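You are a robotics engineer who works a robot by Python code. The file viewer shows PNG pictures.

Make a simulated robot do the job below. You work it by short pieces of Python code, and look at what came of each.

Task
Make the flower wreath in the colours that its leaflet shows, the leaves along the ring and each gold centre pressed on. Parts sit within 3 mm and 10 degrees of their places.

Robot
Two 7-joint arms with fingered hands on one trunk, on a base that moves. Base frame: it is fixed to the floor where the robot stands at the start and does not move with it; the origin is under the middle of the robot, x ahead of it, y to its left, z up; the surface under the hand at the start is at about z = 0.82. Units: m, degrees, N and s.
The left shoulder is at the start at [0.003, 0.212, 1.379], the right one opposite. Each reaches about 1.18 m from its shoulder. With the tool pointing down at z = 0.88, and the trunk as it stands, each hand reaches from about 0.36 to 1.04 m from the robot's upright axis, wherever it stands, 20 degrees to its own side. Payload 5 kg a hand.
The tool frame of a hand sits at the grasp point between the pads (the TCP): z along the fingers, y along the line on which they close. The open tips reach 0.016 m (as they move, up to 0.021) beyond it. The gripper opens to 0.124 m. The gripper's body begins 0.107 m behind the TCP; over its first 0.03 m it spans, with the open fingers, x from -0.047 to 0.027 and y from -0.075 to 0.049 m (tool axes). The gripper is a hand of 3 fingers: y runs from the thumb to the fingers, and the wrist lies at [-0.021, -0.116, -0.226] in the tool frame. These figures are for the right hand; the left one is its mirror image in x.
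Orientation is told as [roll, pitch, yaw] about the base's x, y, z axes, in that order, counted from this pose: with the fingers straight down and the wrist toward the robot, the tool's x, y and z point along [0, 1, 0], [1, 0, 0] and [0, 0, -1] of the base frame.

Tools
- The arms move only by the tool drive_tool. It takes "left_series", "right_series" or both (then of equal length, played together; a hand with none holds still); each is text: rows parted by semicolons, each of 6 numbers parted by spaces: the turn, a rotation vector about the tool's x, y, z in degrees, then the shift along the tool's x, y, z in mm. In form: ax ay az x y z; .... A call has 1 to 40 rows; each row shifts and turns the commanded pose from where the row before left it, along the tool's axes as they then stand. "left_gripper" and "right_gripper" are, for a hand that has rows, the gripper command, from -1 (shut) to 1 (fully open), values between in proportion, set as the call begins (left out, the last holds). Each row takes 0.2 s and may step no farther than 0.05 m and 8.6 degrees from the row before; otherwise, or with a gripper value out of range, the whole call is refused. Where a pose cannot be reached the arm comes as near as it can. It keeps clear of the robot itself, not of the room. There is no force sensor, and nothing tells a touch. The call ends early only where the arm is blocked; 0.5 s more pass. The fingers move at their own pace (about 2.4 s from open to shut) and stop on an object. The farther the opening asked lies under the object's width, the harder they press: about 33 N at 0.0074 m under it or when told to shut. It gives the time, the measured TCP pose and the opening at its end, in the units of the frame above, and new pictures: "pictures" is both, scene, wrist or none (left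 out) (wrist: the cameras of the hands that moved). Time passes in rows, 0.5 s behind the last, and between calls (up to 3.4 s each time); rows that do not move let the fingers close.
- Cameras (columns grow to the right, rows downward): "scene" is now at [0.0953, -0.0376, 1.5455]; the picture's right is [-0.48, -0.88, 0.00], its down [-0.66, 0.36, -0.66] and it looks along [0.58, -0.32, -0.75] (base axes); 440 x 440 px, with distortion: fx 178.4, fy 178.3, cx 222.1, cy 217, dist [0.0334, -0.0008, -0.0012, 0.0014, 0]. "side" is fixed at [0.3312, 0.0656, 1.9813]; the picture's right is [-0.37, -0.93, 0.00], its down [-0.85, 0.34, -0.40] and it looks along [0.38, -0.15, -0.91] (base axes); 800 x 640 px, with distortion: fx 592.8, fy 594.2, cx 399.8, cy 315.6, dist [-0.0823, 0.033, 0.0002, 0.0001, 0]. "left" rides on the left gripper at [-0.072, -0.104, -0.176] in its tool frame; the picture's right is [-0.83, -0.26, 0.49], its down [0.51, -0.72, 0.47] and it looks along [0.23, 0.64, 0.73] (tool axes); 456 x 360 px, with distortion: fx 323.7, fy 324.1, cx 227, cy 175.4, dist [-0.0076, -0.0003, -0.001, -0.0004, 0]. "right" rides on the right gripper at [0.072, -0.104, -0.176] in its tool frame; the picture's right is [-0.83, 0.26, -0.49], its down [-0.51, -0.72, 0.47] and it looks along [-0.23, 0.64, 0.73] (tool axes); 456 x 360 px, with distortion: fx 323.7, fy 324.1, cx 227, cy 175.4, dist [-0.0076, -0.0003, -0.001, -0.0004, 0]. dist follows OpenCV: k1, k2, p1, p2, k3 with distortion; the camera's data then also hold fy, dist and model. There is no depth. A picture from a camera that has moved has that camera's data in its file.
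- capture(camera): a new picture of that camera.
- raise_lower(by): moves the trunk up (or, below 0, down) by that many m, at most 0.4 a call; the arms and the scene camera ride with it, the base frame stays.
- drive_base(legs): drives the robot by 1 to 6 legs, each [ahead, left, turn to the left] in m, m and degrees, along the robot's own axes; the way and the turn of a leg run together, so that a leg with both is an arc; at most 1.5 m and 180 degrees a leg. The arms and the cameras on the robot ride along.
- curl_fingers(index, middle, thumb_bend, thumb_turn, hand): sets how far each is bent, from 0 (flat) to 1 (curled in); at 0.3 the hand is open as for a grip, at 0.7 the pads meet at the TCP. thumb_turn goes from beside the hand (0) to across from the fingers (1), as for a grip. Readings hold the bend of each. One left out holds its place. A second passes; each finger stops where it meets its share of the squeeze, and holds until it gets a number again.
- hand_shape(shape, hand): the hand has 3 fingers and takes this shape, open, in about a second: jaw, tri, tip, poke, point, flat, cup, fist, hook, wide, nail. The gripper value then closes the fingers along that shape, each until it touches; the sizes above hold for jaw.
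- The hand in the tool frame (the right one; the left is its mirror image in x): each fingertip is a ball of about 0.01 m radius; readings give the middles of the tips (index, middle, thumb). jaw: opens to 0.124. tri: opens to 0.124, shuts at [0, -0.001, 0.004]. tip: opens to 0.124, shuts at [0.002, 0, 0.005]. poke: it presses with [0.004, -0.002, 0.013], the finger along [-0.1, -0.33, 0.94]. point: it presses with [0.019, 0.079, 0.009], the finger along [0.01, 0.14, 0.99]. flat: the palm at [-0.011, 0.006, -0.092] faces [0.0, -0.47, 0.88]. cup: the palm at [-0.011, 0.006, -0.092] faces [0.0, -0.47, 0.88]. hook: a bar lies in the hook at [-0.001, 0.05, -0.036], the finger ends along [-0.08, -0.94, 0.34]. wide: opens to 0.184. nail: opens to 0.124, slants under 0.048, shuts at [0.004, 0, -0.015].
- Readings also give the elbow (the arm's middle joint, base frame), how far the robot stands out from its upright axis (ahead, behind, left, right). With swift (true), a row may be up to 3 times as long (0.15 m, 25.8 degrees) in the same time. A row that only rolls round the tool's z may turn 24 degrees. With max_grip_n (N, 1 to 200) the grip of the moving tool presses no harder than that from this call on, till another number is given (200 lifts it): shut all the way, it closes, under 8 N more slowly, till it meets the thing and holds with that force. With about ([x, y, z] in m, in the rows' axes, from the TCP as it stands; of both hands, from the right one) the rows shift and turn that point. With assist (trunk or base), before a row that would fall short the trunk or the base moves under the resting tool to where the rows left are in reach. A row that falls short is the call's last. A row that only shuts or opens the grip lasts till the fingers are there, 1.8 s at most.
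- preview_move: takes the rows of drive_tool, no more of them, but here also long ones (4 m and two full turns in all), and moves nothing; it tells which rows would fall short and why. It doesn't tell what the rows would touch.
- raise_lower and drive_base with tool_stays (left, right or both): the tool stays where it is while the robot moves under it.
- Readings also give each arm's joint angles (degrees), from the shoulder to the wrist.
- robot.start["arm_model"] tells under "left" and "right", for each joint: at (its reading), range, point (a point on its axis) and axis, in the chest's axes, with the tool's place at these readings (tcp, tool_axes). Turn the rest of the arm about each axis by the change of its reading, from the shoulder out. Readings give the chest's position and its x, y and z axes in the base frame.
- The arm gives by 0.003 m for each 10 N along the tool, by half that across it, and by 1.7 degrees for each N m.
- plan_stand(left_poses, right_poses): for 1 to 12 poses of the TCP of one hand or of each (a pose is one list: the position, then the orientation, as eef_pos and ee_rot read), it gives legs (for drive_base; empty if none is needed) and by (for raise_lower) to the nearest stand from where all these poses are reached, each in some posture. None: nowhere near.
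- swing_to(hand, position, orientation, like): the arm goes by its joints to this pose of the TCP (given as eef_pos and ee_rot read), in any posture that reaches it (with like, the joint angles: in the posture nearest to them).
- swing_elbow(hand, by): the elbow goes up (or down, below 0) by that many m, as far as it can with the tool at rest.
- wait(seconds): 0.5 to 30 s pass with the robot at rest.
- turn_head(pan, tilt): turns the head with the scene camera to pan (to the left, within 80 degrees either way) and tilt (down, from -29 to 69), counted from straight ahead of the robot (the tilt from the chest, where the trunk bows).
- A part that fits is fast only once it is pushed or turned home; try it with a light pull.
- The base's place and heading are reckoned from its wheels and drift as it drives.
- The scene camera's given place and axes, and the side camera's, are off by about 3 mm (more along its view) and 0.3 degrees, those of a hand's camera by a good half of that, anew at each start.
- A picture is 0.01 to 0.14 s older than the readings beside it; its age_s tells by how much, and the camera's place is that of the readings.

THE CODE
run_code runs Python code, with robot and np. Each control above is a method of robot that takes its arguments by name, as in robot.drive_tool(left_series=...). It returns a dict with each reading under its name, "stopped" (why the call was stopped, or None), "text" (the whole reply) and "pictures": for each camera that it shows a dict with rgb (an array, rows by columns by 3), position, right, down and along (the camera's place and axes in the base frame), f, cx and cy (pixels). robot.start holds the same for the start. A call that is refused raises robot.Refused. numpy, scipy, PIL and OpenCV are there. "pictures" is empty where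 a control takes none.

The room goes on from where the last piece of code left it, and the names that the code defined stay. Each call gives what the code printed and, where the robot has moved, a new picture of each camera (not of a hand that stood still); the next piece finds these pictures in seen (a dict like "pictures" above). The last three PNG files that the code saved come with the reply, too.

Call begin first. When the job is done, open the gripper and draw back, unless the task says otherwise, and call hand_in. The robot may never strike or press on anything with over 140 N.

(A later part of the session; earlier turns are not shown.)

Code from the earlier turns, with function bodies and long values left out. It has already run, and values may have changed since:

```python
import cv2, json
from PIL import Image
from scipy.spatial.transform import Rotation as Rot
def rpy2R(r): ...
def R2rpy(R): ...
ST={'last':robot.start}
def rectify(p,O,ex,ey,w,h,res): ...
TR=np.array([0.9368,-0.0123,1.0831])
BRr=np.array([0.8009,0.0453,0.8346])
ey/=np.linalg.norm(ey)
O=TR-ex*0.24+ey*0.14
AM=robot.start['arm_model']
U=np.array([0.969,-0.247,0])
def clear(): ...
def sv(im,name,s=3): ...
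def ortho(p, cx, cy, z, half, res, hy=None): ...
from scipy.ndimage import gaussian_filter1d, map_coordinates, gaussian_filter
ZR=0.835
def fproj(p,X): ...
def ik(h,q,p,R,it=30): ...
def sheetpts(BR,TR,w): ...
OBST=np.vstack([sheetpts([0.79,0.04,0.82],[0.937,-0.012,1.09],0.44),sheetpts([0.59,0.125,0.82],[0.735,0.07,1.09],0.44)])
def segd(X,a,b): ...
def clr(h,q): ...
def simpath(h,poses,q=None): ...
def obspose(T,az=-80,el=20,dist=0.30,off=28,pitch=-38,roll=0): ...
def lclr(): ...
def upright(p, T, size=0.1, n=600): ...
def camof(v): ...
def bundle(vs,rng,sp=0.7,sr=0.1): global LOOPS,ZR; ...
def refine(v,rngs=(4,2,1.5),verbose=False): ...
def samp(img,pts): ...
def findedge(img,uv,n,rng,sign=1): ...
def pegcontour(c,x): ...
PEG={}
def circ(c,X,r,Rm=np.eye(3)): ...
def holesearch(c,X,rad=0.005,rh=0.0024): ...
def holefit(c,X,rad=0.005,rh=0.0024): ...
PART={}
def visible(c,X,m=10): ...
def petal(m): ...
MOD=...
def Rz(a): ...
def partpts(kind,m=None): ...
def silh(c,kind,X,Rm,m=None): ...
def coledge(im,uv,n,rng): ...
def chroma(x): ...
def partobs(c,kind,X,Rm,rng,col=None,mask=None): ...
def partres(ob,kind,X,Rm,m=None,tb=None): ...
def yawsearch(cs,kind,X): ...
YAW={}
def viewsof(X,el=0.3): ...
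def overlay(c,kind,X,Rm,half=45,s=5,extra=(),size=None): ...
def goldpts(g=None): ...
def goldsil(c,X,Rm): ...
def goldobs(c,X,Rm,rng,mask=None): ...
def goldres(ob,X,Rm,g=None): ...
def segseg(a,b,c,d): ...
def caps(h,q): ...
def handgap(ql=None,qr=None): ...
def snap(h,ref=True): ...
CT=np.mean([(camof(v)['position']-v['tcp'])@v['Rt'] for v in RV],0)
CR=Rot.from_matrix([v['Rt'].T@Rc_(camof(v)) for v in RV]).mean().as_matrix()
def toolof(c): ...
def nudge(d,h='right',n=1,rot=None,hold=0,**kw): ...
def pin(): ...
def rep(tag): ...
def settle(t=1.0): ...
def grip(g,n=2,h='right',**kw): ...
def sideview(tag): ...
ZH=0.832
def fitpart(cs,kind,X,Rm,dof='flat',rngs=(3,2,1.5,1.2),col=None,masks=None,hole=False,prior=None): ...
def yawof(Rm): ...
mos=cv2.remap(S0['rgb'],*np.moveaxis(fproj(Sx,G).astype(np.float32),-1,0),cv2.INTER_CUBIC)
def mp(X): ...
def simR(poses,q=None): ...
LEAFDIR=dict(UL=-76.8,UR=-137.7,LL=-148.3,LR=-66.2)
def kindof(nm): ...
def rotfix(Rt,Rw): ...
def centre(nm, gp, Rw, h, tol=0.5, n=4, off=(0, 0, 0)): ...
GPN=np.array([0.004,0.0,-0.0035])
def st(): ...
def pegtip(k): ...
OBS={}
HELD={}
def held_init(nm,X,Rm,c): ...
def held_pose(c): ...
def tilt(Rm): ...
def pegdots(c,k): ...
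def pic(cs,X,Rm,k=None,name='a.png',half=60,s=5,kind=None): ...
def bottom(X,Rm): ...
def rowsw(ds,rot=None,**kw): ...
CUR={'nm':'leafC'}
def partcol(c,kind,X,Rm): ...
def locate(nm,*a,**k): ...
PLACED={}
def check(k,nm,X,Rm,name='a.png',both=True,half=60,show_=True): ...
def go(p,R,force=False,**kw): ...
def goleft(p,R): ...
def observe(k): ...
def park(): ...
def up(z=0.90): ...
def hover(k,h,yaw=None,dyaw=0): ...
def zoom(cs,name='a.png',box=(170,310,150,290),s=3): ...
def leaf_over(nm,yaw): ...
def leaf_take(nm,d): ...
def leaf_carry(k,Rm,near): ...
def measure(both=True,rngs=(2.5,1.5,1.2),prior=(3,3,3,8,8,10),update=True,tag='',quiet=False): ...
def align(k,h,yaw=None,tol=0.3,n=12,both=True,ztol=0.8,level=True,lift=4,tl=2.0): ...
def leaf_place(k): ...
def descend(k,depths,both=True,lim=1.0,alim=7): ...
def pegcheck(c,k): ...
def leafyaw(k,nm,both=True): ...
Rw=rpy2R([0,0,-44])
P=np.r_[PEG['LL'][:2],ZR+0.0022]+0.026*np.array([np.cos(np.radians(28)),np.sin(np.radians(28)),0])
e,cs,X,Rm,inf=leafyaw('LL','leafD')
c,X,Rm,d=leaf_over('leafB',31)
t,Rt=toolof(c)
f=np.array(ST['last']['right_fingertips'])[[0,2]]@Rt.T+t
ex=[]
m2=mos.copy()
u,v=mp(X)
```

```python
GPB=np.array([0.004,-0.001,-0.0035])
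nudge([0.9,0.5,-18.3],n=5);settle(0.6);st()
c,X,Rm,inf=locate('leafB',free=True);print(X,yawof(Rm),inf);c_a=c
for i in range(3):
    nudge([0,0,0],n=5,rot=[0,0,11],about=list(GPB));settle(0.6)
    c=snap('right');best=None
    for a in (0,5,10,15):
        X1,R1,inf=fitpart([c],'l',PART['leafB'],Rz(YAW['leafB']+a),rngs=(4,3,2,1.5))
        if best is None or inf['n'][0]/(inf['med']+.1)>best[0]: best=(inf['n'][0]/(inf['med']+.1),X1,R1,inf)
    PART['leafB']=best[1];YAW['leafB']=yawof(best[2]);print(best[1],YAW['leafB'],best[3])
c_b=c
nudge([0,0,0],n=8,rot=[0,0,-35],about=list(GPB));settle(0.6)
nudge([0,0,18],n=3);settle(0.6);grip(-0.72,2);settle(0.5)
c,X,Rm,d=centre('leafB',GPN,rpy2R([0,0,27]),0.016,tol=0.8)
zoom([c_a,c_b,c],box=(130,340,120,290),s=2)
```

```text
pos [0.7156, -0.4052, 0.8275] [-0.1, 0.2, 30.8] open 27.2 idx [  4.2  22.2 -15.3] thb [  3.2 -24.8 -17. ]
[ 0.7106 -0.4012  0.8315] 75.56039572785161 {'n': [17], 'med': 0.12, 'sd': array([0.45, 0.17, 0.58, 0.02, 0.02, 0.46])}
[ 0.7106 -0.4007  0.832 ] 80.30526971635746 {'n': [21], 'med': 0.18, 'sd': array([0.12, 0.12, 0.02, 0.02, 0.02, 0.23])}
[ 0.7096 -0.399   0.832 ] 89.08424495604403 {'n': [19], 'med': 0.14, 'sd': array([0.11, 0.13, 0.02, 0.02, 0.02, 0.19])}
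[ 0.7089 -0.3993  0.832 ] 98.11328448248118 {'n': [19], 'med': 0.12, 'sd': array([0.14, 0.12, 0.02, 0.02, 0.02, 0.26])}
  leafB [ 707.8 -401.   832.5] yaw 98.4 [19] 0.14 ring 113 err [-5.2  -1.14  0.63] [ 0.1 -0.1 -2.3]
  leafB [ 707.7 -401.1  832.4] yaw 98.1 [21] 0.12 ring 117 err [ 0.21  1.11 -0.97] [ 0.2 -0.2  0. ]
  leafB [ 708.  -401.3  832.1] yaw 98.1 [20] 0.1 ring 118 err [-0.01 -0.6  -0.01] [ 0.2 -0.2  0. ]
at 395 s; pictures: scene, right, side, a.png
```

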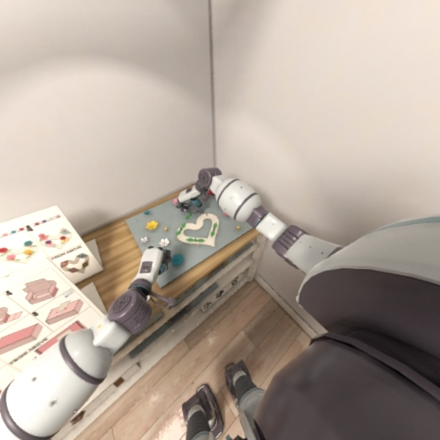

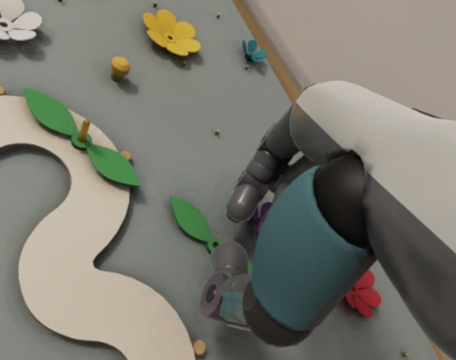

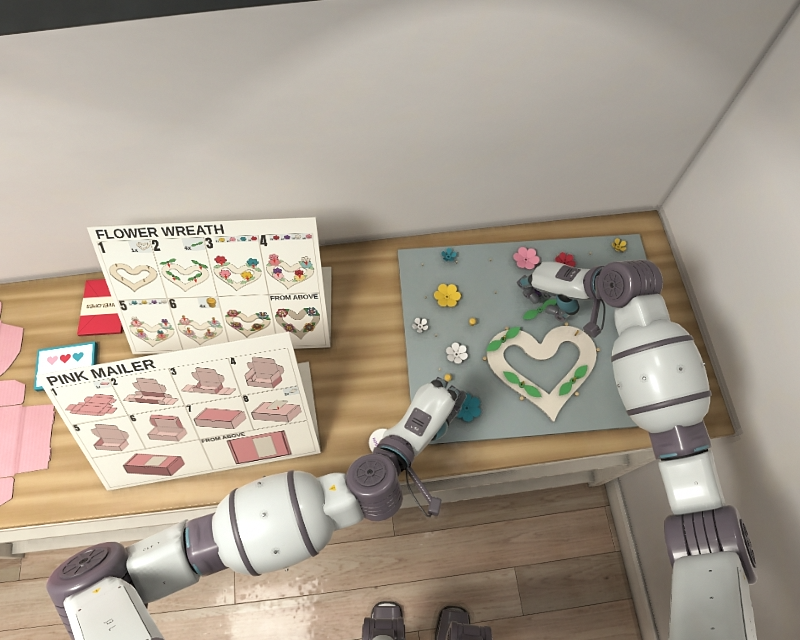

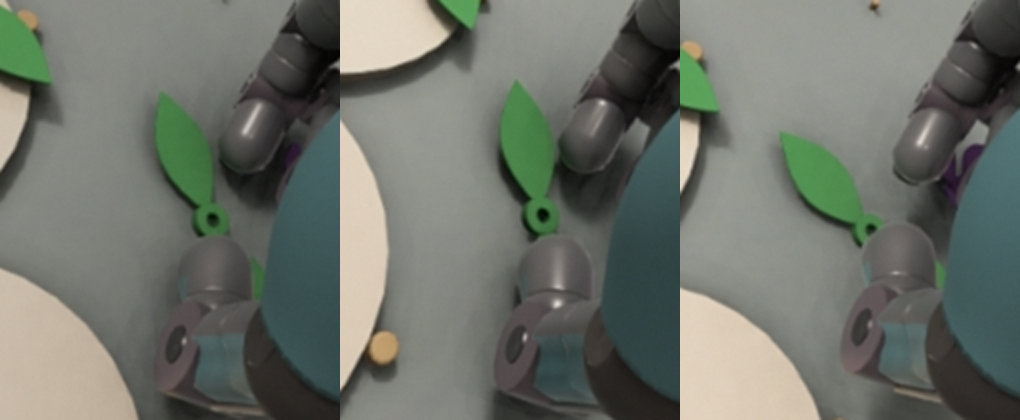

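```python
c,X,Rm,d=centre('leafB',GPN,rpy2R([0,0,23]),0.016,tol=0.1,n=2)
c,X,Rm,d=centre('leafB',GPN,rpy2R([0,0,23]),0.016,tol=0.8)
cs,X,Rm=leaf_take('leafB',d)
OBS['UR']=obspose(pegtip('UR'),az=-62,el=24,dist=0.33,off=22,pitch=-33)
cs,X,Rm=leaf_carry('UR',Rm,-35);pic(cs,X,Rm,'UR',half=70,name='b.png')
```

```text
leafB [ 707.9 -401.2  832.1] yaw 98.1 [18] 0.1 ring 116 err [-0.08 -0.56 -0.03] [ 0.2 -0.2 -4. ]
  leafB [ 707.8 -401.   832.4] yaw 98.2 [13] 0.12 ring 110 err [0.09 0.5  0.03] [0.  0.1 0.1]
  leafB [ 707.9 -401.2  832.5] yaw 98.5 [18] 0.13 ring 110 err [0.21 0.33 0.08] [0.  0.1 0.1]
  hub in tool [ 4.6  -0.42 -3.44]
  pos [0.7106, -0.4062, 0.8289] [0.1, -0.1, 22.6] open 17.7 idx [  5.2  18.7 -15.1] thb [  3.1 -19.9 -15.6]
  pos [0.7111, -0.4067, 0.8236] [0.1, -0.1, 22.6] open 17.8 idx [  5.2  18.7 -15.1] thb [  3.1 -19.9 -15.6]
  hub in tool [ 5.04 -0.62 -8.3 ]
  pos [0.7109, -0.4067, 0.824] [0.1, -0.1, 22.6] open 3.8 idx [  5.8  11.1 -14.6] thb [  2.6 -13.5 -15.9]
  pos [0.7097, -0.4059, 0.8476] [0.0, -0.1, 22.6] open 3.8 idx [  5.8  11.1 -14.6] thb [  2.6 -13.5 -15.9]
   X [ 707.29 -400.24  854.93] yaw 95.7 tilt [-5.2  1. ] inhand [ 5.2 -1.  -7. ] n [20] med 0.12 sd [0.48 0.11 0.74 1.67 1.25 1.3 ] ring [111]
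  go [0.6234, -0.4468, 0.8975] [0.8, -0.4, -31.0] elbow v -0.345 z 0.98 wrist v -0.305 gap 0.198 leaflet 0.384 limit 36
  left [0.6519, -0.2826, 0.8989] leaflet 0.043 gap 0.082
  go [0.6254, -0.4486, 0.8636] [0.4, -0.2, -30.8] elbow v -0.315 z 0.97 wrist v -0.268 gap 0.063 leaflet 0.405 limit 36
   X [ 627.31 -442.69  871.02] yaw 43.7 tilt [-4.6  2.3] inhand [ 5.5 -1.  -6.6] n [18, 17] med 0.19 sd [0.24 0.26 0.3  0.55 0.61 0.61] ring [162, 303]
at 412 s; pictures: scene, right, left, side, a.png, b.png
```

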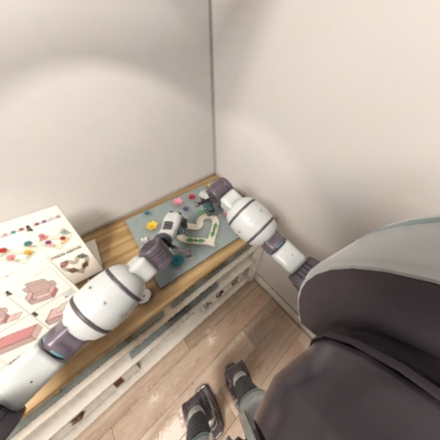

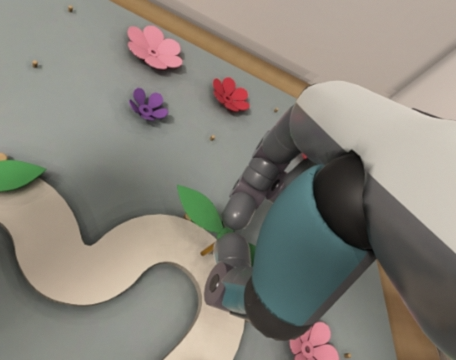

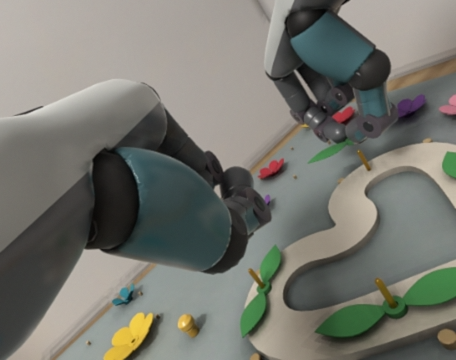

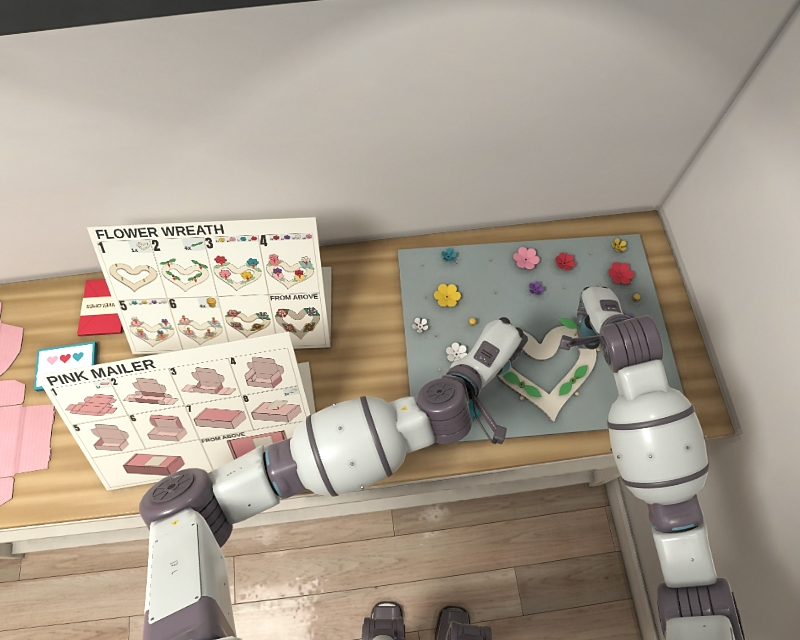

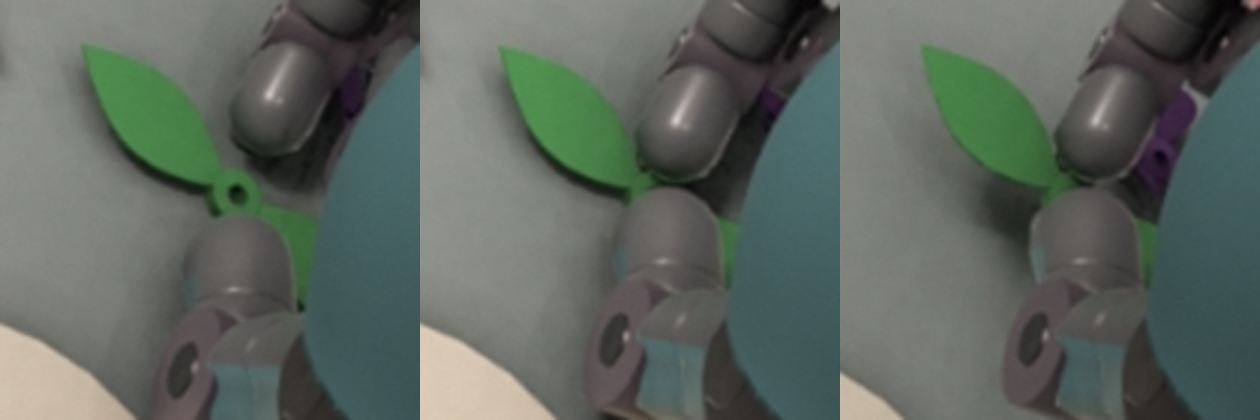

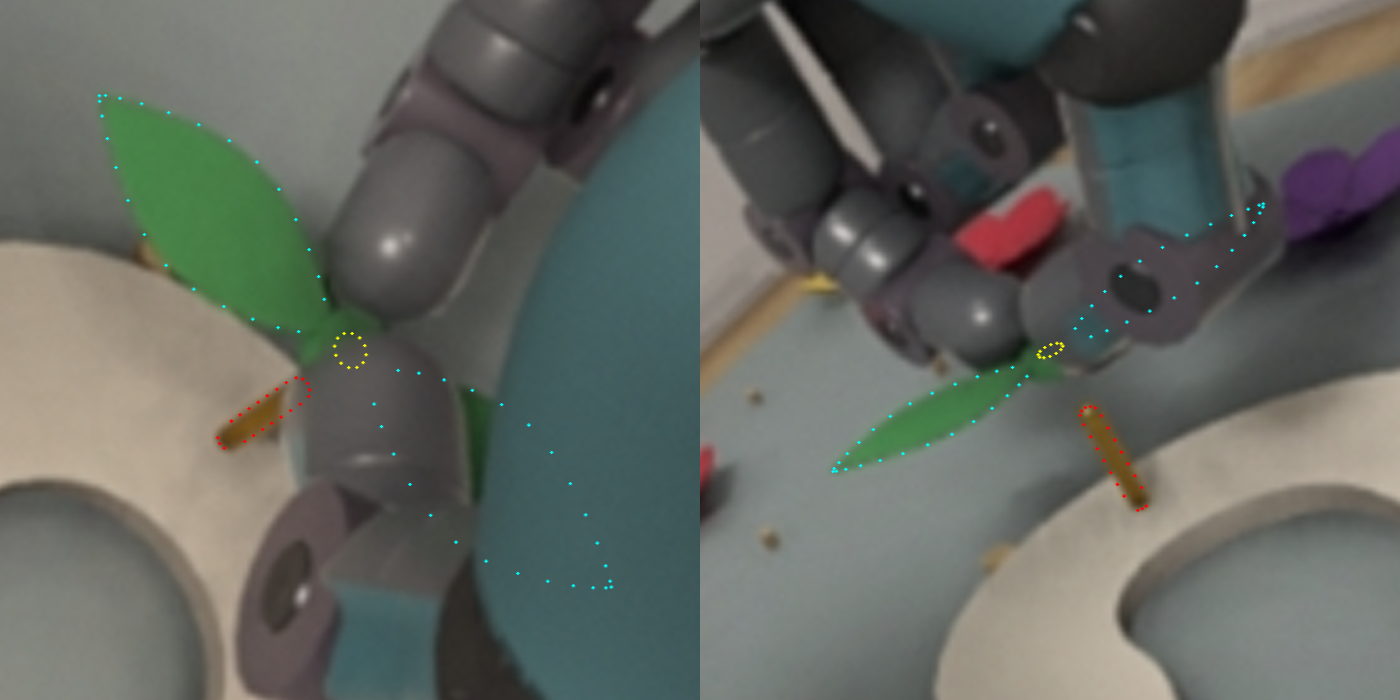

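```python
def calib_inhand(k,yaws,h=0.016):
    ps=[];Rs=[]
    for y in yaws:
        hover(k,h,yaw=y);settle()
        for j in range(2):
            cs,X,Rm=measure(True,rngs=(3,2,1.5,1.2),quiet=j>0);ps.append(HELD['p']);Rs.append(HELD['R'])
    HELD['p']=np.mean(ps,0);HELD['R']=Rot.from_matrix(Rs).mean().as_matrix();HELD['ref']=(HELD['p'].copy(),HELD['R'].copy())
    print('  in hand',HELD['p']*1000,np.std(ps,0)*1000)
def align(k,h,yaw=None,tol=0.3,n=12,both=True,ztol=0.8,level=True,lift=4,tl=2.0,fixed=False):
    per=360/MOD[HELD['kind']]['n'] if HELD['kind'] in MOD else 360
    for i in range(n):
        cs,X,Rm=measure(both,quiet=True)
        if fixed:
            dev=np.linalg.norm(HELD['p']-HELD['ref'][0])*1000
            if dev>1.2: print('   moved in hand',HELD['txt']);return False,cs,X,Rm
            HELD['p'],HELD['R']=HELD['ref'];X,Rm=held_pose(cs[0])
        B=bottom(X,Rm)
        d=(pegtip(k)+[0,0,h]-B)*1000;rv=np.degrees(np.cross(Rm[:,2],[0,0,1.]))*level
        if yaw is not None: rv[2]=(yaw-yawof(Rm)+per/2)%per-per/2
        big=np.linalg.norm(rv[:2])>tl or abs(rv[2])>1.5
        print('   err',d.round(2),HELD['txt'])
        if min(HELD['inf']['n'])<8 or HELD['inf']['med']>0.35: print('   weak fit');return False,cs,X,Rm
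        if not big and np.hypot(*d[:2])<tol+0.015*i and abs(d[2])<ztol: return True,cs,X,Rm
        if i==n-1: break
        t,Rt=toolof(cs[0]);g=np.where(np.abs(d)>1.0,1.0,0.7);d=d*g
        if np.linalg.norm(rv)>8: rv*=8/np.linalg.norm(rv)
        dn=-lift+min(d[2],0)
        rowsw([[d[0],d[1],lift+max(d[2],0)],[0,0,0],[0,0,0]]+[[0,0,dn/3]]*3,rot=rv if big else None,about=list((B-t)@Rt));settle(1.0)
    return False,cs,X,Rm
def leaf_place(k,fixed=False):
    nm=HELD['nm']
    ok,cs,X,Rm=align(k,0.005,yaw=LEAFDIR[k],tol=0.8,fixed=fixed)
    if ok: ok,cs,X,Rm=align(k,0.0012,yaw=LEAFDIR[k],fixed=fixed)
    if ok: ok,cs,X,Rm=descend(k,[1.5,3.5,6,11,16,21.5])
    if not ok: pic(cs,X,Rm,k,half=70);return False
    grip(-0.72,2);settle(0.5)
    nudge([0,0,45],n=6);settle(0.8)
    check(k,nm,np.r_[PEG[k][:2],ZR+0.004],Rz(yawof(Rm)),half=70,);return True
calib_inhand('UR',[22,35],h=0.02)
hover('UR',0.016,yaw=-32);settle()
print(leaf_place('UR',fixed=True))
```

```text
go [0.6302, -0.4481, 0.8714] [0.0, 0.0, 22.2] elbow v -0.391 z 1.04 wrist v -0.364 gap 0.071 leaflet 0.413 limit 41
   X [ 626.64 -442.4   878.63] yaw 96.3 tilt [-5.4 -1.9] inhand [ 5.5 -1.5 -7.2] n [17, 18] med 0.1 sd [0.19 0.11 0.24 0.42 0.8  0.3 ] ring [222, 317]
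  go [0.632, -0.4462, 0.8699] [-0.3, 0.0, 34.8] elbow v -0.393 z 1.05 wrist v -0.378 gap 0.085 leaflet 0.442 limit 42
   X [ 626.48 -442.4   876.96] yaw 108.8 tilt [-6.1 -3. ] inhand [ 5.4 -1.5 -6.9] n [22, 17] med 0.16 sd [0.19 0.11 0.23 0.48 0.64 0.33] ring [245, 313]
  in hand [ 5.4057 -1.5618 -7.036 ] [0.0913 0.1656 0.1565]
  go [0.6262, -0.4477, 0.8666] [0.0, -0.3, -32.1] elbow v -0.393 z 0.97 wrist v -0.371 gap 0.061 leaflet 0.403 limit 39
   err [ 0.47 -0.3  -6.8 ] yaw 42.3 tilt [-6.3  4.5] inhand [ 5.4 -1.7 -6.7] n [21, 18] med 0.13
   err [ 0.04  0.27 -0.68] yaw 42.4 tilt [-1.2  0.7] inhand [ 5.4 -2.1 -7.1] n [20, 19] med 0.1
   err [ 0.03  0.27 -4.48] yaw 42.9 tilt [-2.2 -0.2] inhand [ 5.3 -1.7 -6.4] n [18, 18] med 0.15
   moved in hand yaw 42.1 tilt [-0.   0.6] inhand [ 5.4 -2.5 -7.7] n [19, 19] med 0.21
False
at 425 s; pictures: scene, right, side, a.png
```

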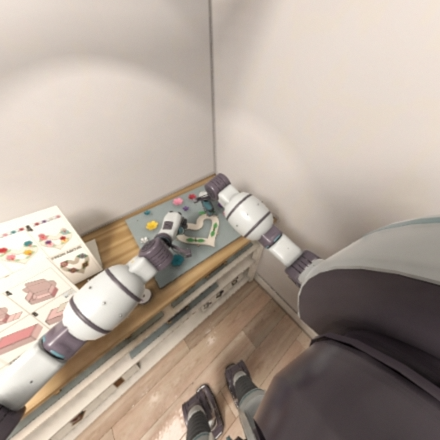

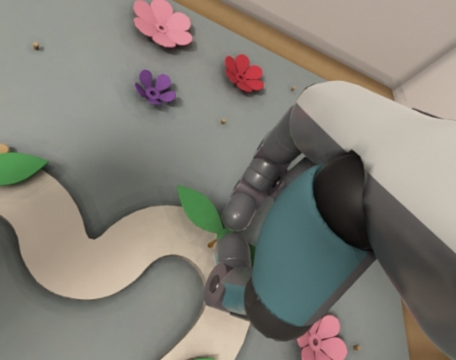

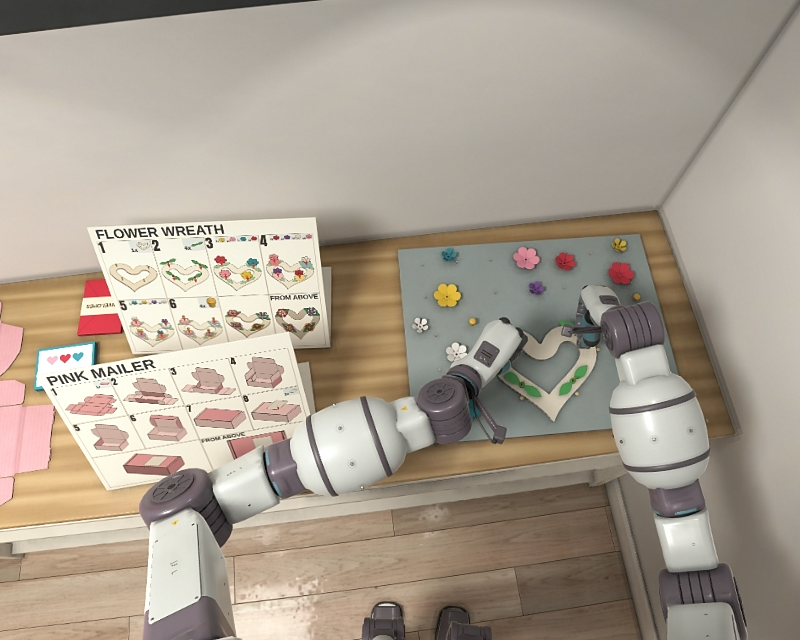

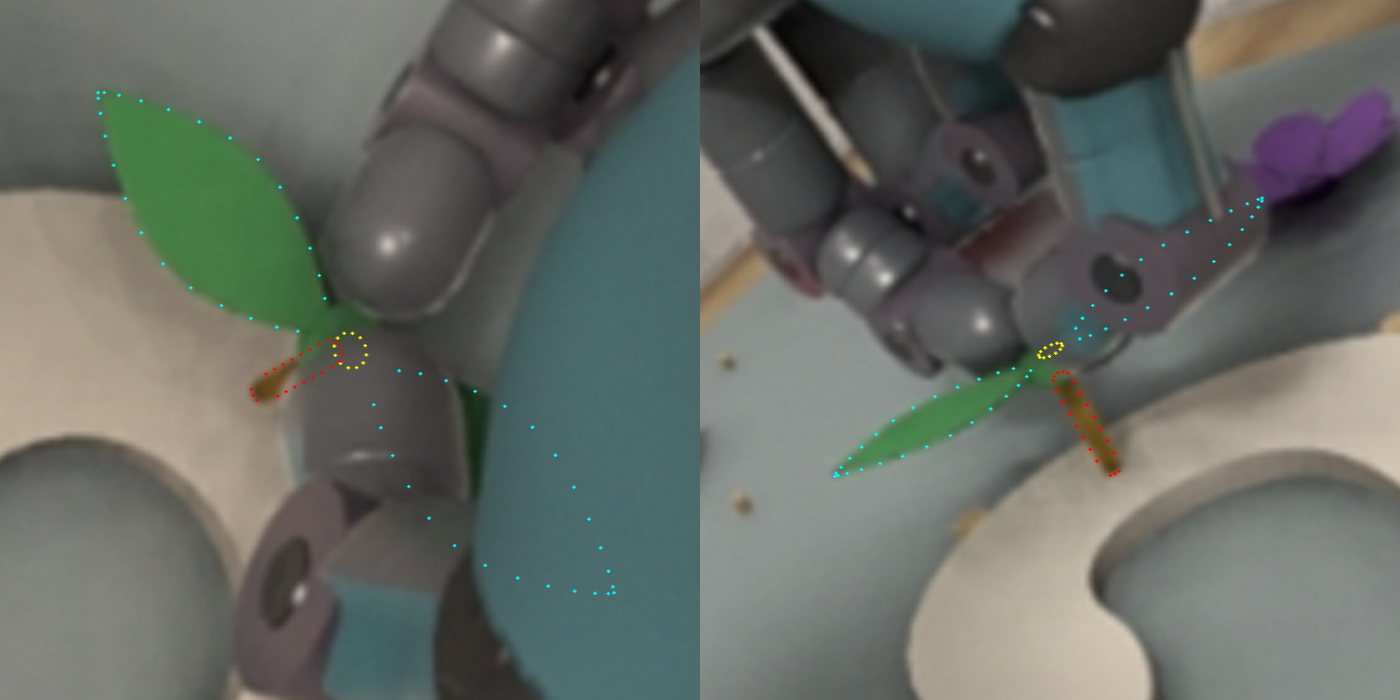

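```python
HELD['p'],HELD['R']=HELD['ref']
import inspect
def devperp():
    d=HELD['p']-HELD['ref'][0];u=HELD['ref'][0]-CT;u/=np.linalg.norm(u);return np.linalg.norm(d-u*(d@u))*1000,d@u*1000
def align(k,h,yaw=None,tol=0.3,n=12,both=True,ztol=0.8,level=True,lift=4,tl=2.0,fixed=False):
    per=360/MOD[HELD['kind']]['n'] if HELD['kind'] in MOD else 360
    for i in range(n):
        cs,X,Rm=measure(both,quiet=True)
        if fixed:
            a,b=devperp()
            if a>0.8 or abs(b)>2: print('   moved in hand',a,b,HELD['txt']);return False,cs,X,Rm
            HELD['p'],HELD['R']=HELD['ref'];X,Rm=held_pose(cs[0])
        B=bottom(X,Rm)
        d=(pegtip(k)+[0,0,h]-B)*1000;rv=np.degrees(np.cross(Rm[:,2],[0,0,1.]))*level
        if yaw is not None: rv[2]=(yaw-yawof(Rm)+per/2)%per-per/2
        big=np.linalg.norm(rv[:2])>tl or abs(rv[2])>1.5
        print('   err',d.round(2),HELD['txt'])
        if min(HELD['inf']['n'])<8 or HELD['inf']['med']>0.35: print('   weak fit');return False,cs,X,Rm
        if not big and np.hypot(*d[:2])<tol+0.015*i and abs(d[2])<ztol: return True,cs,X,Rm
        if i==n-1: break
        t,Rt=toolof(cs[0]);g=np.where(np.abs(d)>1.0,1.0,0.7);d=d*g
        if np.linalg.norm(rv)>8: rv*=8/np.linalg.norm(rv)
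        dn=-lift+min(d[2],0)
        rowsw([[d[0],d[1],lift+max(d[2],0)],[0,0,0],[0,0,0]]+[[0,0,dn/3]]*3,rot=rv if big else None,about=list((B-t)@Rt));settle(1.0)
    return False,cs,X,Rm
ok,cs,X,Rm=align('UR',0.0012,yaw=LEAFDIR['UR'],fixed=True)
if ok: ok,cs,X,Rm=descend('UR',[1.5,3.5,6],lim=1.3)
pic(cs,X,Rm,'UR',half=60)
```

```text
err [ 0.46 -0.23  0.81] yaw 41.7 tilt [0.5 0.4] inhand [ 5.6 -2.5 -7.8] n [16, 17] med 0.11
   err [-0.28  0.1  -0.31] yaw 41.1 tilt [-0.8  1.9] inhand [ 5.7 -2.8 -7.9] n [18, 17] med 0.14
   off [-0.34  0.38 -0.56] shift [ 0.27 -0.85 -0.87] turn 1.2 open 0.0035 [19, 16] 0.18
   off [-1.05  1.33 -3.27] shift [ 0.26 -1.26 -1.07] turn 2.0 open 0.0035 [20, 18] 0.15
   off [-0.68  0.6  -5.84] shift [ 0.15 -0.89 -1.22] turn 1.4 open 0.0035 [21, 15] 0.14
at 431 s; pictures: scene, right, side, a.png
```

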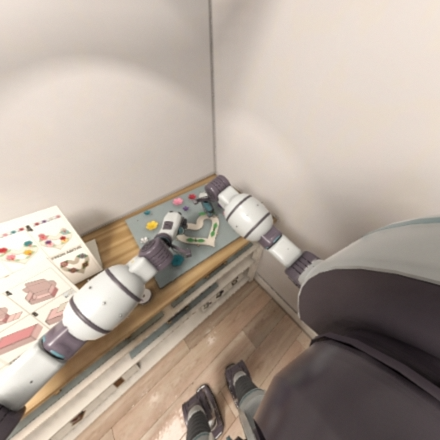

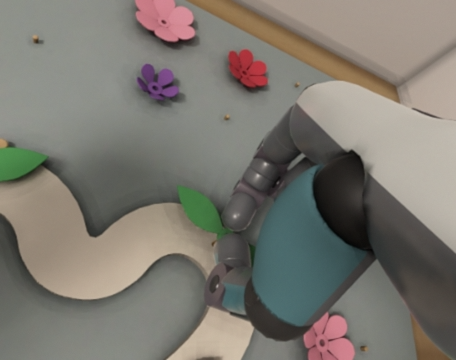

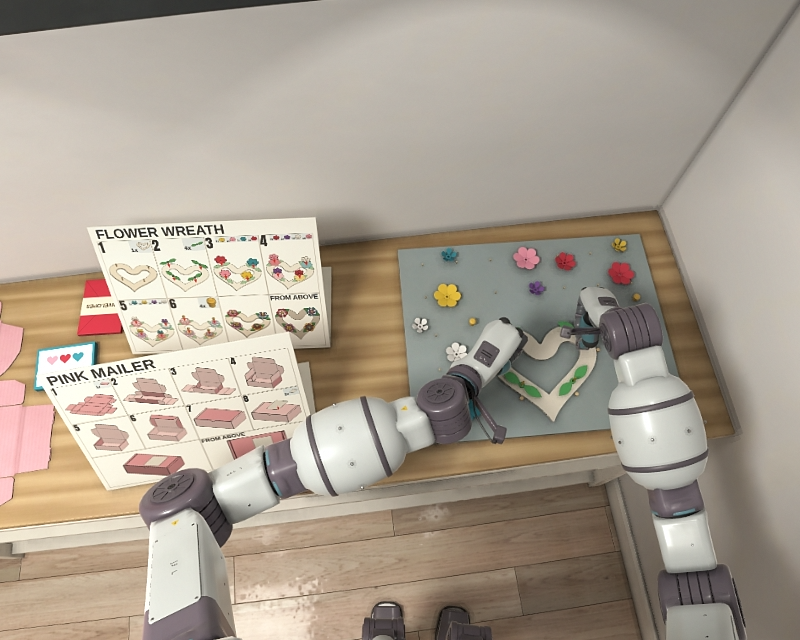

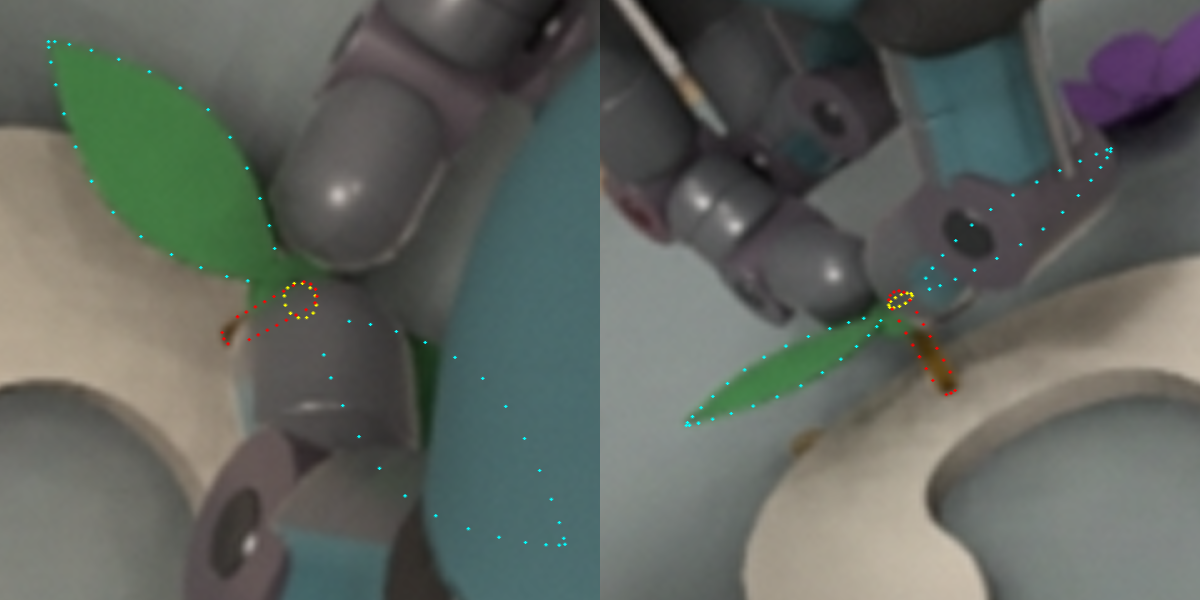

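```python
for dep in (11,16,21.5):
    HELD['p'],HELD['R']=HELD['ref'];c=snap('right');off=(bottom(*held_pose(c))-pegtip('UR'))*1000
    nudge([*np.clip(-off[:2]*0.6,-.5,.5),-(dep+off[2])],n=3);settle(0.8)
    cs,X,Rm=measure(True,quiet=True);print(off.round(2),HELD['txt'],devperp())
    if devperp()[0]>1.2: raise RuntimeError('shifted')
grip(-0.72,2);settle(0.5);nudge([0,0,45],n=6);settle(0.8)
cs=check('UR','leafB',np.r_[PEG['UR'][:2],ZR+0.004],Rz(yawof(Rm)),half=70)
up(0.91);park()
def survey(poses=(([0.60,-0.42,0.96],-10),([0.55,-0.44,0.95],-40))):
    cs=[]
    for p,y in poses: go(p,y);settle(0.8);cs.append(snap('right'))
    cs.append(snap('left'))
    for nm,(k,X,Rm) in list(PLACED.items()):
        if nm[0]!='l': continue
        CUR['nm']=nm;X,Rm,inf=fitpart([c for c in cs if visible(c,X,0)],'l',np.r_[PEG[k][:2],ZR+0.004],Rm,rngs=(3,2,1.5,1.2),prior=(.4,.4,.3,2,2,15))
        print(k,nm,'yaw error %.1f'%((yawof(Rm)-LEAFDIR[k]+90)%180-90),'tilt',tilt(Rm).round(1),inf['n'],inf['med'])
    return cs
cs=survey();Image.fromarray(ortho(cs[0],0.59,-0.36,0.838,0.13,0.0004)).save('b.png')
```

```text
[ 0.16  0.05 -6.81] yaw 40.5 tilt [-0.3  1.4] inhand [ 5.7 -2.9 -7.6] n [21, 15] med 0.13 (np.float64(0.8650056348115258), np.float64(-1.1955420730429982))
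[ -0.09   0.15 -11.56] yaw 40.7 tilt [1.3 0.7] inhand [ 5.6 -3.1 -8. ] n [18, 15] med 0.13 (np.float64(0.889020994082713), np.float64(-1.614642861139756))
[  0.2    0.14 -15.79] yaw 42.0 tilt [-0.1  0.1] inhand [ 5.6 -2.5 -7.9] n [15, 20] med 0.17 (np.float64(0.4523583348486849), np.float64(-1.1956871597482672))
 placed leafB on UR xy off [-0.7  0.5] z over ring 4.08 yaw 41.3 tilt [0.2 0.5] {'n': [14, 39], 'med': 0.14, 'sd': array([0.12, 0.13, 0.1 , 0.37, 0.38, 0.3 ])}
  parked [0.5381, -0.0911, 0.9994]
  go [0.5991, -0.4208, 0.9606] [-0.3, 0.2, -10.1] elbow v -0.364 z 1.00 wrist v -0.289 gap 0.204 leaflet 0.411 limit 29
  go [0.5509, -0.4413, 0.9473] [0.2, -0.6, -39.7] elbow v -0.360 z 0.97 wrist v -0.286 gap 0.192 leaflet 0.417 limit 24
LR leafC yaw error -0.6 tilt [-0.5 -0.5] [29, 37, 31] 0.12
UL leafA yaw error 1.2 tilt [0.5 0.2] [35, 34] 0.11
LL leafD yaw error 0.8 tilt [ 0.7 -0.9] [38] 0.08
UR leafB yaw error -0.5 tilt [-1.9  2.3] [25, 29, 26] 0.18
at 449 s; pictures: scene, right, left, side, a.png, b.png
```

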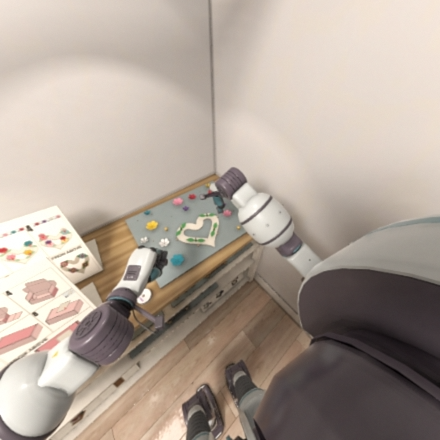

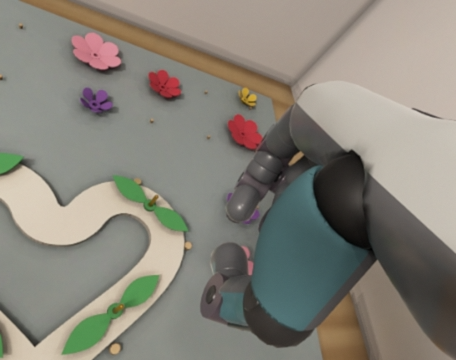

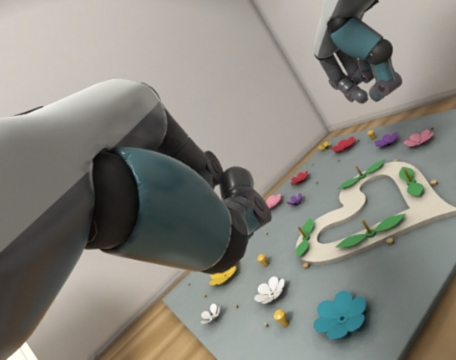

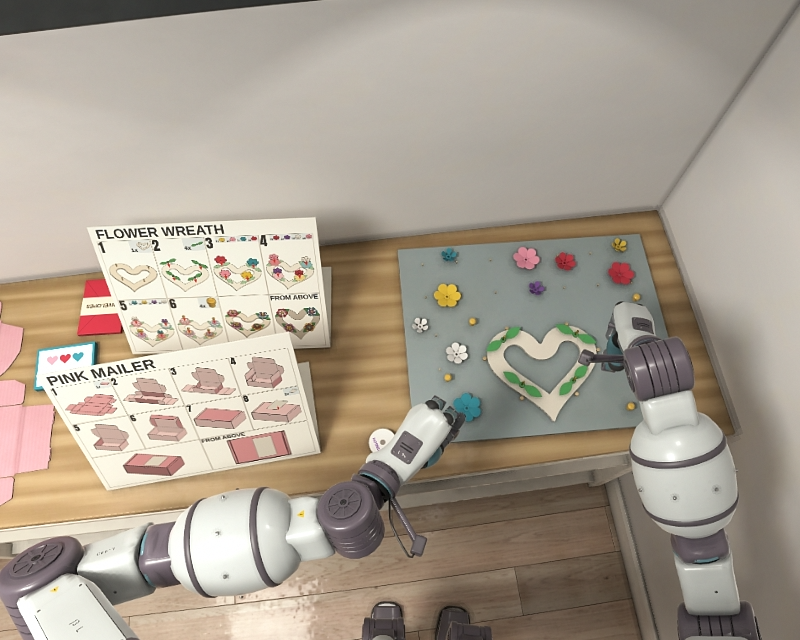

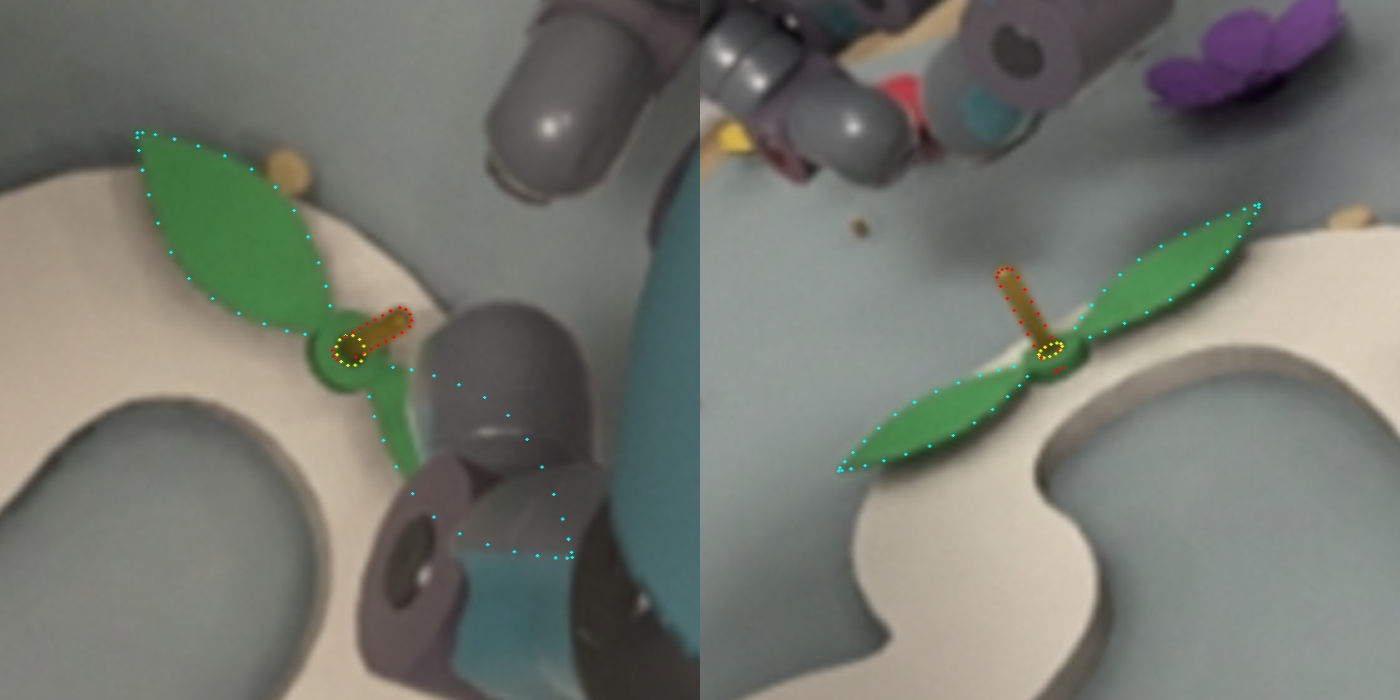

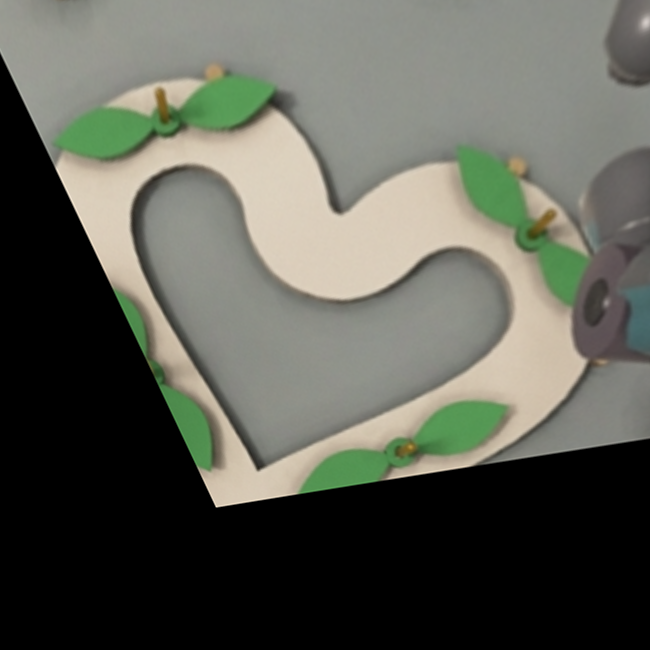

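```python
PAN=O+ex*0.183+ey*0.09;nrm=np.cross(ey,ex);nrm*=np.sign(nrm[2]);print(PAN,nrm)
rng_=np.random.default_rng(0);best=[]
q0=np.array(ST['last']['right_joint angles']);rg=np.array(AM['right']['range'])
base=dict(cs[0]);ql=ST['last']['left_joint angles']
def finger_clear(t,R):
    P=np.array([t+R@v for v in ([0,0.05,-0.02],[0,0,0],[0,-0.06,-0.02],[0,0.065,-0.06],[-0.02,0.05,-0.06],[0,0.04,-0.1])])
    return min(np.linalg.norm(OBST-p,axis=1).min() for p in P)-0.015,P[:,2].min()
cand=[]
for i in range(30000):
    C=np.array([rng_.uniform(.6,.8),rng_.uniform(-.12,.05),rng_.uniform(.98,1.2)]);R=rpy2R([rng_.uniform(-15,15),rng_.uniform(-40,5),rng_.uniform(-10,70)])
    t=C-R@CT
    if t[2]<0.90 or t@U>0.92: continue
    c=dict(base);c['position']=C;c['right'],c['down'],c['along']=(R@CR).T
    uv=fproj(c,np.array([PAN+ex*a*0.045+ey*b*0.04 for a in(-1,1) for b in (-1,1)]))
    if uv[:,0].min()<5 or uv[:,0].max()>215 or uv[:,1].min()<5 or uv[:,1].max()>350: continue
    d=C-PAN;D=np.linalg.norm(d);sc=(d@nrm/D)/D**2
    cand.append((sc,t,R,C))
cand.sort(key=lambda x:-x[0]);print(len(cand))
for sc,t,R,C in cand:
    fc,zm=finger_clear(t,R)
    if fc<0.04 or zm<0.89 or np.linalg.norm(OBST-C,axis=1).min()<0.07: continue
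    if min(segd(OBST[192:],C,PAN+ex*a*0.04+ey*b*0.04) for a in (-1,1) for b in(-1,1))<0.016: continue
    q=ik('right',q0,t,R,60)
    if min((q-rg[:,0]).min(),(rg[:,1]-q).min())<8 or handgap(ql,q)<0.035 or clr('right',q)['leaflet']<0.0: continue
    best.append((t,R));print(round(sc,1),t,R2rpy(R).round(),C,q.round(),round(fc,3),handgap(ql,q),clr('right',q)['leaflet'])
    if len(best)>4: break
```

```text
Traceback (most recent call last):
  File "code52", line 1, in <module>
    PAN=O+ex*0.183+ey*0.09;nrm=np.cross(ey,ex);nrm*=np.sign(nrm[2]);print(PAN,nrm)
          ~~^~~~~~
TypeError: can't multiply sequence by non-int of type 'float'
at 449 s; pictures: none, as the robot has not moved
```

```python
LX=np.array([-0.345,-0.9386,0]);LY=BRr-TR;LY-=LX*(LY@LX);LY/=np.linalg.norm(LY);LO=TR-LX*0.24+LY*0.14
PAN=LO+LX*0.183+LY*0.09;nrm=np.cross(LY,LX);nrm*=np.sign(nrm[2]);print(PAN,nrm)
rng_=np.random.default_rng(0);best=[]
q0=np.array(ST['last']['right_joint angles']);rg=np.array(AM['right']['range'])
base=dict(cs[0]);ql=ST['last']['left_joint angles']
def finger_clear(t,R):
    P=np.array([t+R@v for v in ([0,0.05,-0.02],[0,0,0],[0,-0.06,-0.02],[0,0.065,-0.06],[-0.02,0.05,-0.06],[0,0.04,-0.1])])
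    return min(np.linalg.norm(OBST-p,axis=1).min() for p in P)-0.015,P[:,2].min()
cand=[]
for i in range(30000):
    C=np.array([rng_.uniform(.6,.8),rng_.uniform(-.12,.05),rng_.uniform(.98,1.2)]);R=rpy2R([rng_.uniform(-15,15),rng_.uniform(-40,5),rng_.uniform(-10,70)])
    t=C-R@CT
    if t[2]<0.90 or t@U>0.92: continue
    c=dict(base);c['position']=C;c['right'],c['down'],c['along']=(R@CR).T
    uv=fproj(c,np.array([PAN+LX*a*0.045+LY*b*0.04 for a in(-1,1) for b in (-1,1)]))
    if uv[:,0].min()<5 or uv[:,0].max()>215 or uv[:,1].min()<5 or uv[:,1].max()>350: continue
    d=C-PAN;D=np.linalg.norm(d);sc=(d@nrm/D)/D**2
    cand.append((sc,t,R,C))
cand.sort(key=lambda x:-x[0]);print(len(cand))
for sc,t,R,C in cand:
    fc,zm=finger_clear(t,R)
    if fc<0.04 or zm<0.89 or np.linalg.norm(OBST-C,axis=1).min()<0.07: continue
    if min(segd(OBST[192:],C,PAN+LX*a*0.04+LY*b*0.04) for a in (-1,1) for b in(-1,1))<0.016: continue
    q=ik('right',q0,t,R,60)
    if min((q-rg[:,0]).min(),(rg[:,1]-q).min())<8 or handgap(ql,q)<0.035 or clr('right',q)['leaflet']<0.0: continue
    best.append((t,R));print(round(sc,1),t,R2rpy(R).round(),C,q.round(),round(fc,3),handgap(ql,q),clr('right',q)['leaflet'])
    if len(best)>4: break
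```

```text
[0.8463 0.0817 0.8853] [-0.8072  0.2967  0.5102]
3922
6.3 [ 0.8582 -0.09    0.9183] [ -6. -15.  36.] [ 0.6854 -0.1007  1.0528] [ 45.  11. -44.  83.  46. -53. -23.] 0.049 0.036 0.039
6.1 [ 0.8523 -0.1015  0.9191] [-1. -9. 28.] [ 0.6982 -0.097   1.0749] [ 45.   8. -40.  82.  41. -62. -15.] 0.067 0.035 0.05
6.0 [ 0.8372 -0.0805  0.9819] [ -9. -15.  32.] [ 0.6622 -0.0721  1.1137] [ 45.  11. -43.  93.  36. -61. -12.] 0.045 0.035 0.029
5.9 [ 0.8417 -0.0716  0.9235] [ 10. -24.  25.] [ 0.6671 -0.1069  1.0513] [ 39.  11. -38.  85.  55. -48. -19.] 0.056 0.035 0.021
5.9 [ 0.8641 -0.0828  0.9068] [  0. -20.  34.] [ 0.6904 -0.1123  1.0372] [ 44.  10. -42.  79.  55. -49. -27.] 0.054 0.041 0.036
at 449 s; pictures: none, as the robot has not moved
```

```python
t,R=best[1]
go([0.72,-0.33,0.96],10);go(t+[-0.02,-0.05,0.03],R);go(t,R);settle()
LV=[]
for i in range(10):
    LV.append(snap('right',ref=False))
    a=2*np.pi*i/10;nudge([4*np.cos(a),-4*np.sin(a),3*np.cos(2*a)]);settle(0.6)
go(t+[-0.02,-0.05,0.03],R);go([0.72,-0.33,0.96],10)
def merge(views,O_,w,h,res=0.0001):
    ims=[rectify(c,O_,LX,LY,w-1e-9,h-1e-9,res).astype(np.float32) for c in views];ref=cv2.cvtColor(ims[0],cv2.COLOR_RGB2GRAY);out=[]
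    for im in ims:
        W=np.eye(2,3,dtype=np.float32);g=cv2.cvtColor(im,cv2.COLOR_RGB2GRAY)
        (dx,dy),_=cv2.phaseCorrelate(ref,g);
        _,W=cv2.findTransformECC(ref,g,W,cv2.MOTION_AFFINE,(3,100,1e-6),None,15)
        out.append(cv2.warpAffine(im,W,ref.shape[::-1],flags=cv2.INTER_CUBIC+cv2.WARP_INVERSE_MAP,borderMode=cv2.BORDER_REPLICATE))
    return np.mean(out,0)
M_=merge(LV,PAN-LX*0.055-LY*0.05,0.11,0.10)
sh=M_+1.5*(M_-gaussian_filter(M_,(12,8,0)))
Image.fromarray(np.clip(sh,0,255).astype(np.uint8)).save('a.png');sv(LV[0]['rgb'],'b.png',2)
```

```text
go [0.7194, -0.3293, 0.9628] [0.2, -0.1, 9.9] elbow v -0.333 z 1.02 wrist v -0.255 gap 0.164 leaflet 0.303 limit 27
  go [0.8331, -0.1528, 0.9484] [-1.1, -9.3, 28.6] elbow v -0.306 z 1.02 wrist v -0.196 gap 0.072 leaflet 0.098 limit 33
  go [0.8514, -0.1011, 0.9193] [-1.1, -9.3, 28.4] elbow v -0.225 z 1.02 wrist v -0.052 gap 0.033 leaflet 0.050 limit 31
  go [0.831, -0.1547, 0.9492] [-1.1, -9.6, 28.5] elbow v -0.243 z 1.04 wrist v -0.056 gap 0.043 leaflet 0.052 limit 33
  go [0.7211, -0.3269, 0.9577] [0.0, 0.1, 9.8] elbow v -0.350 z 1.05 wrist v -0.209 gap 0.097 leaflet 0.117 limit 39
at 469 s; pictures: scene, right, side, a.png, b.png
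```

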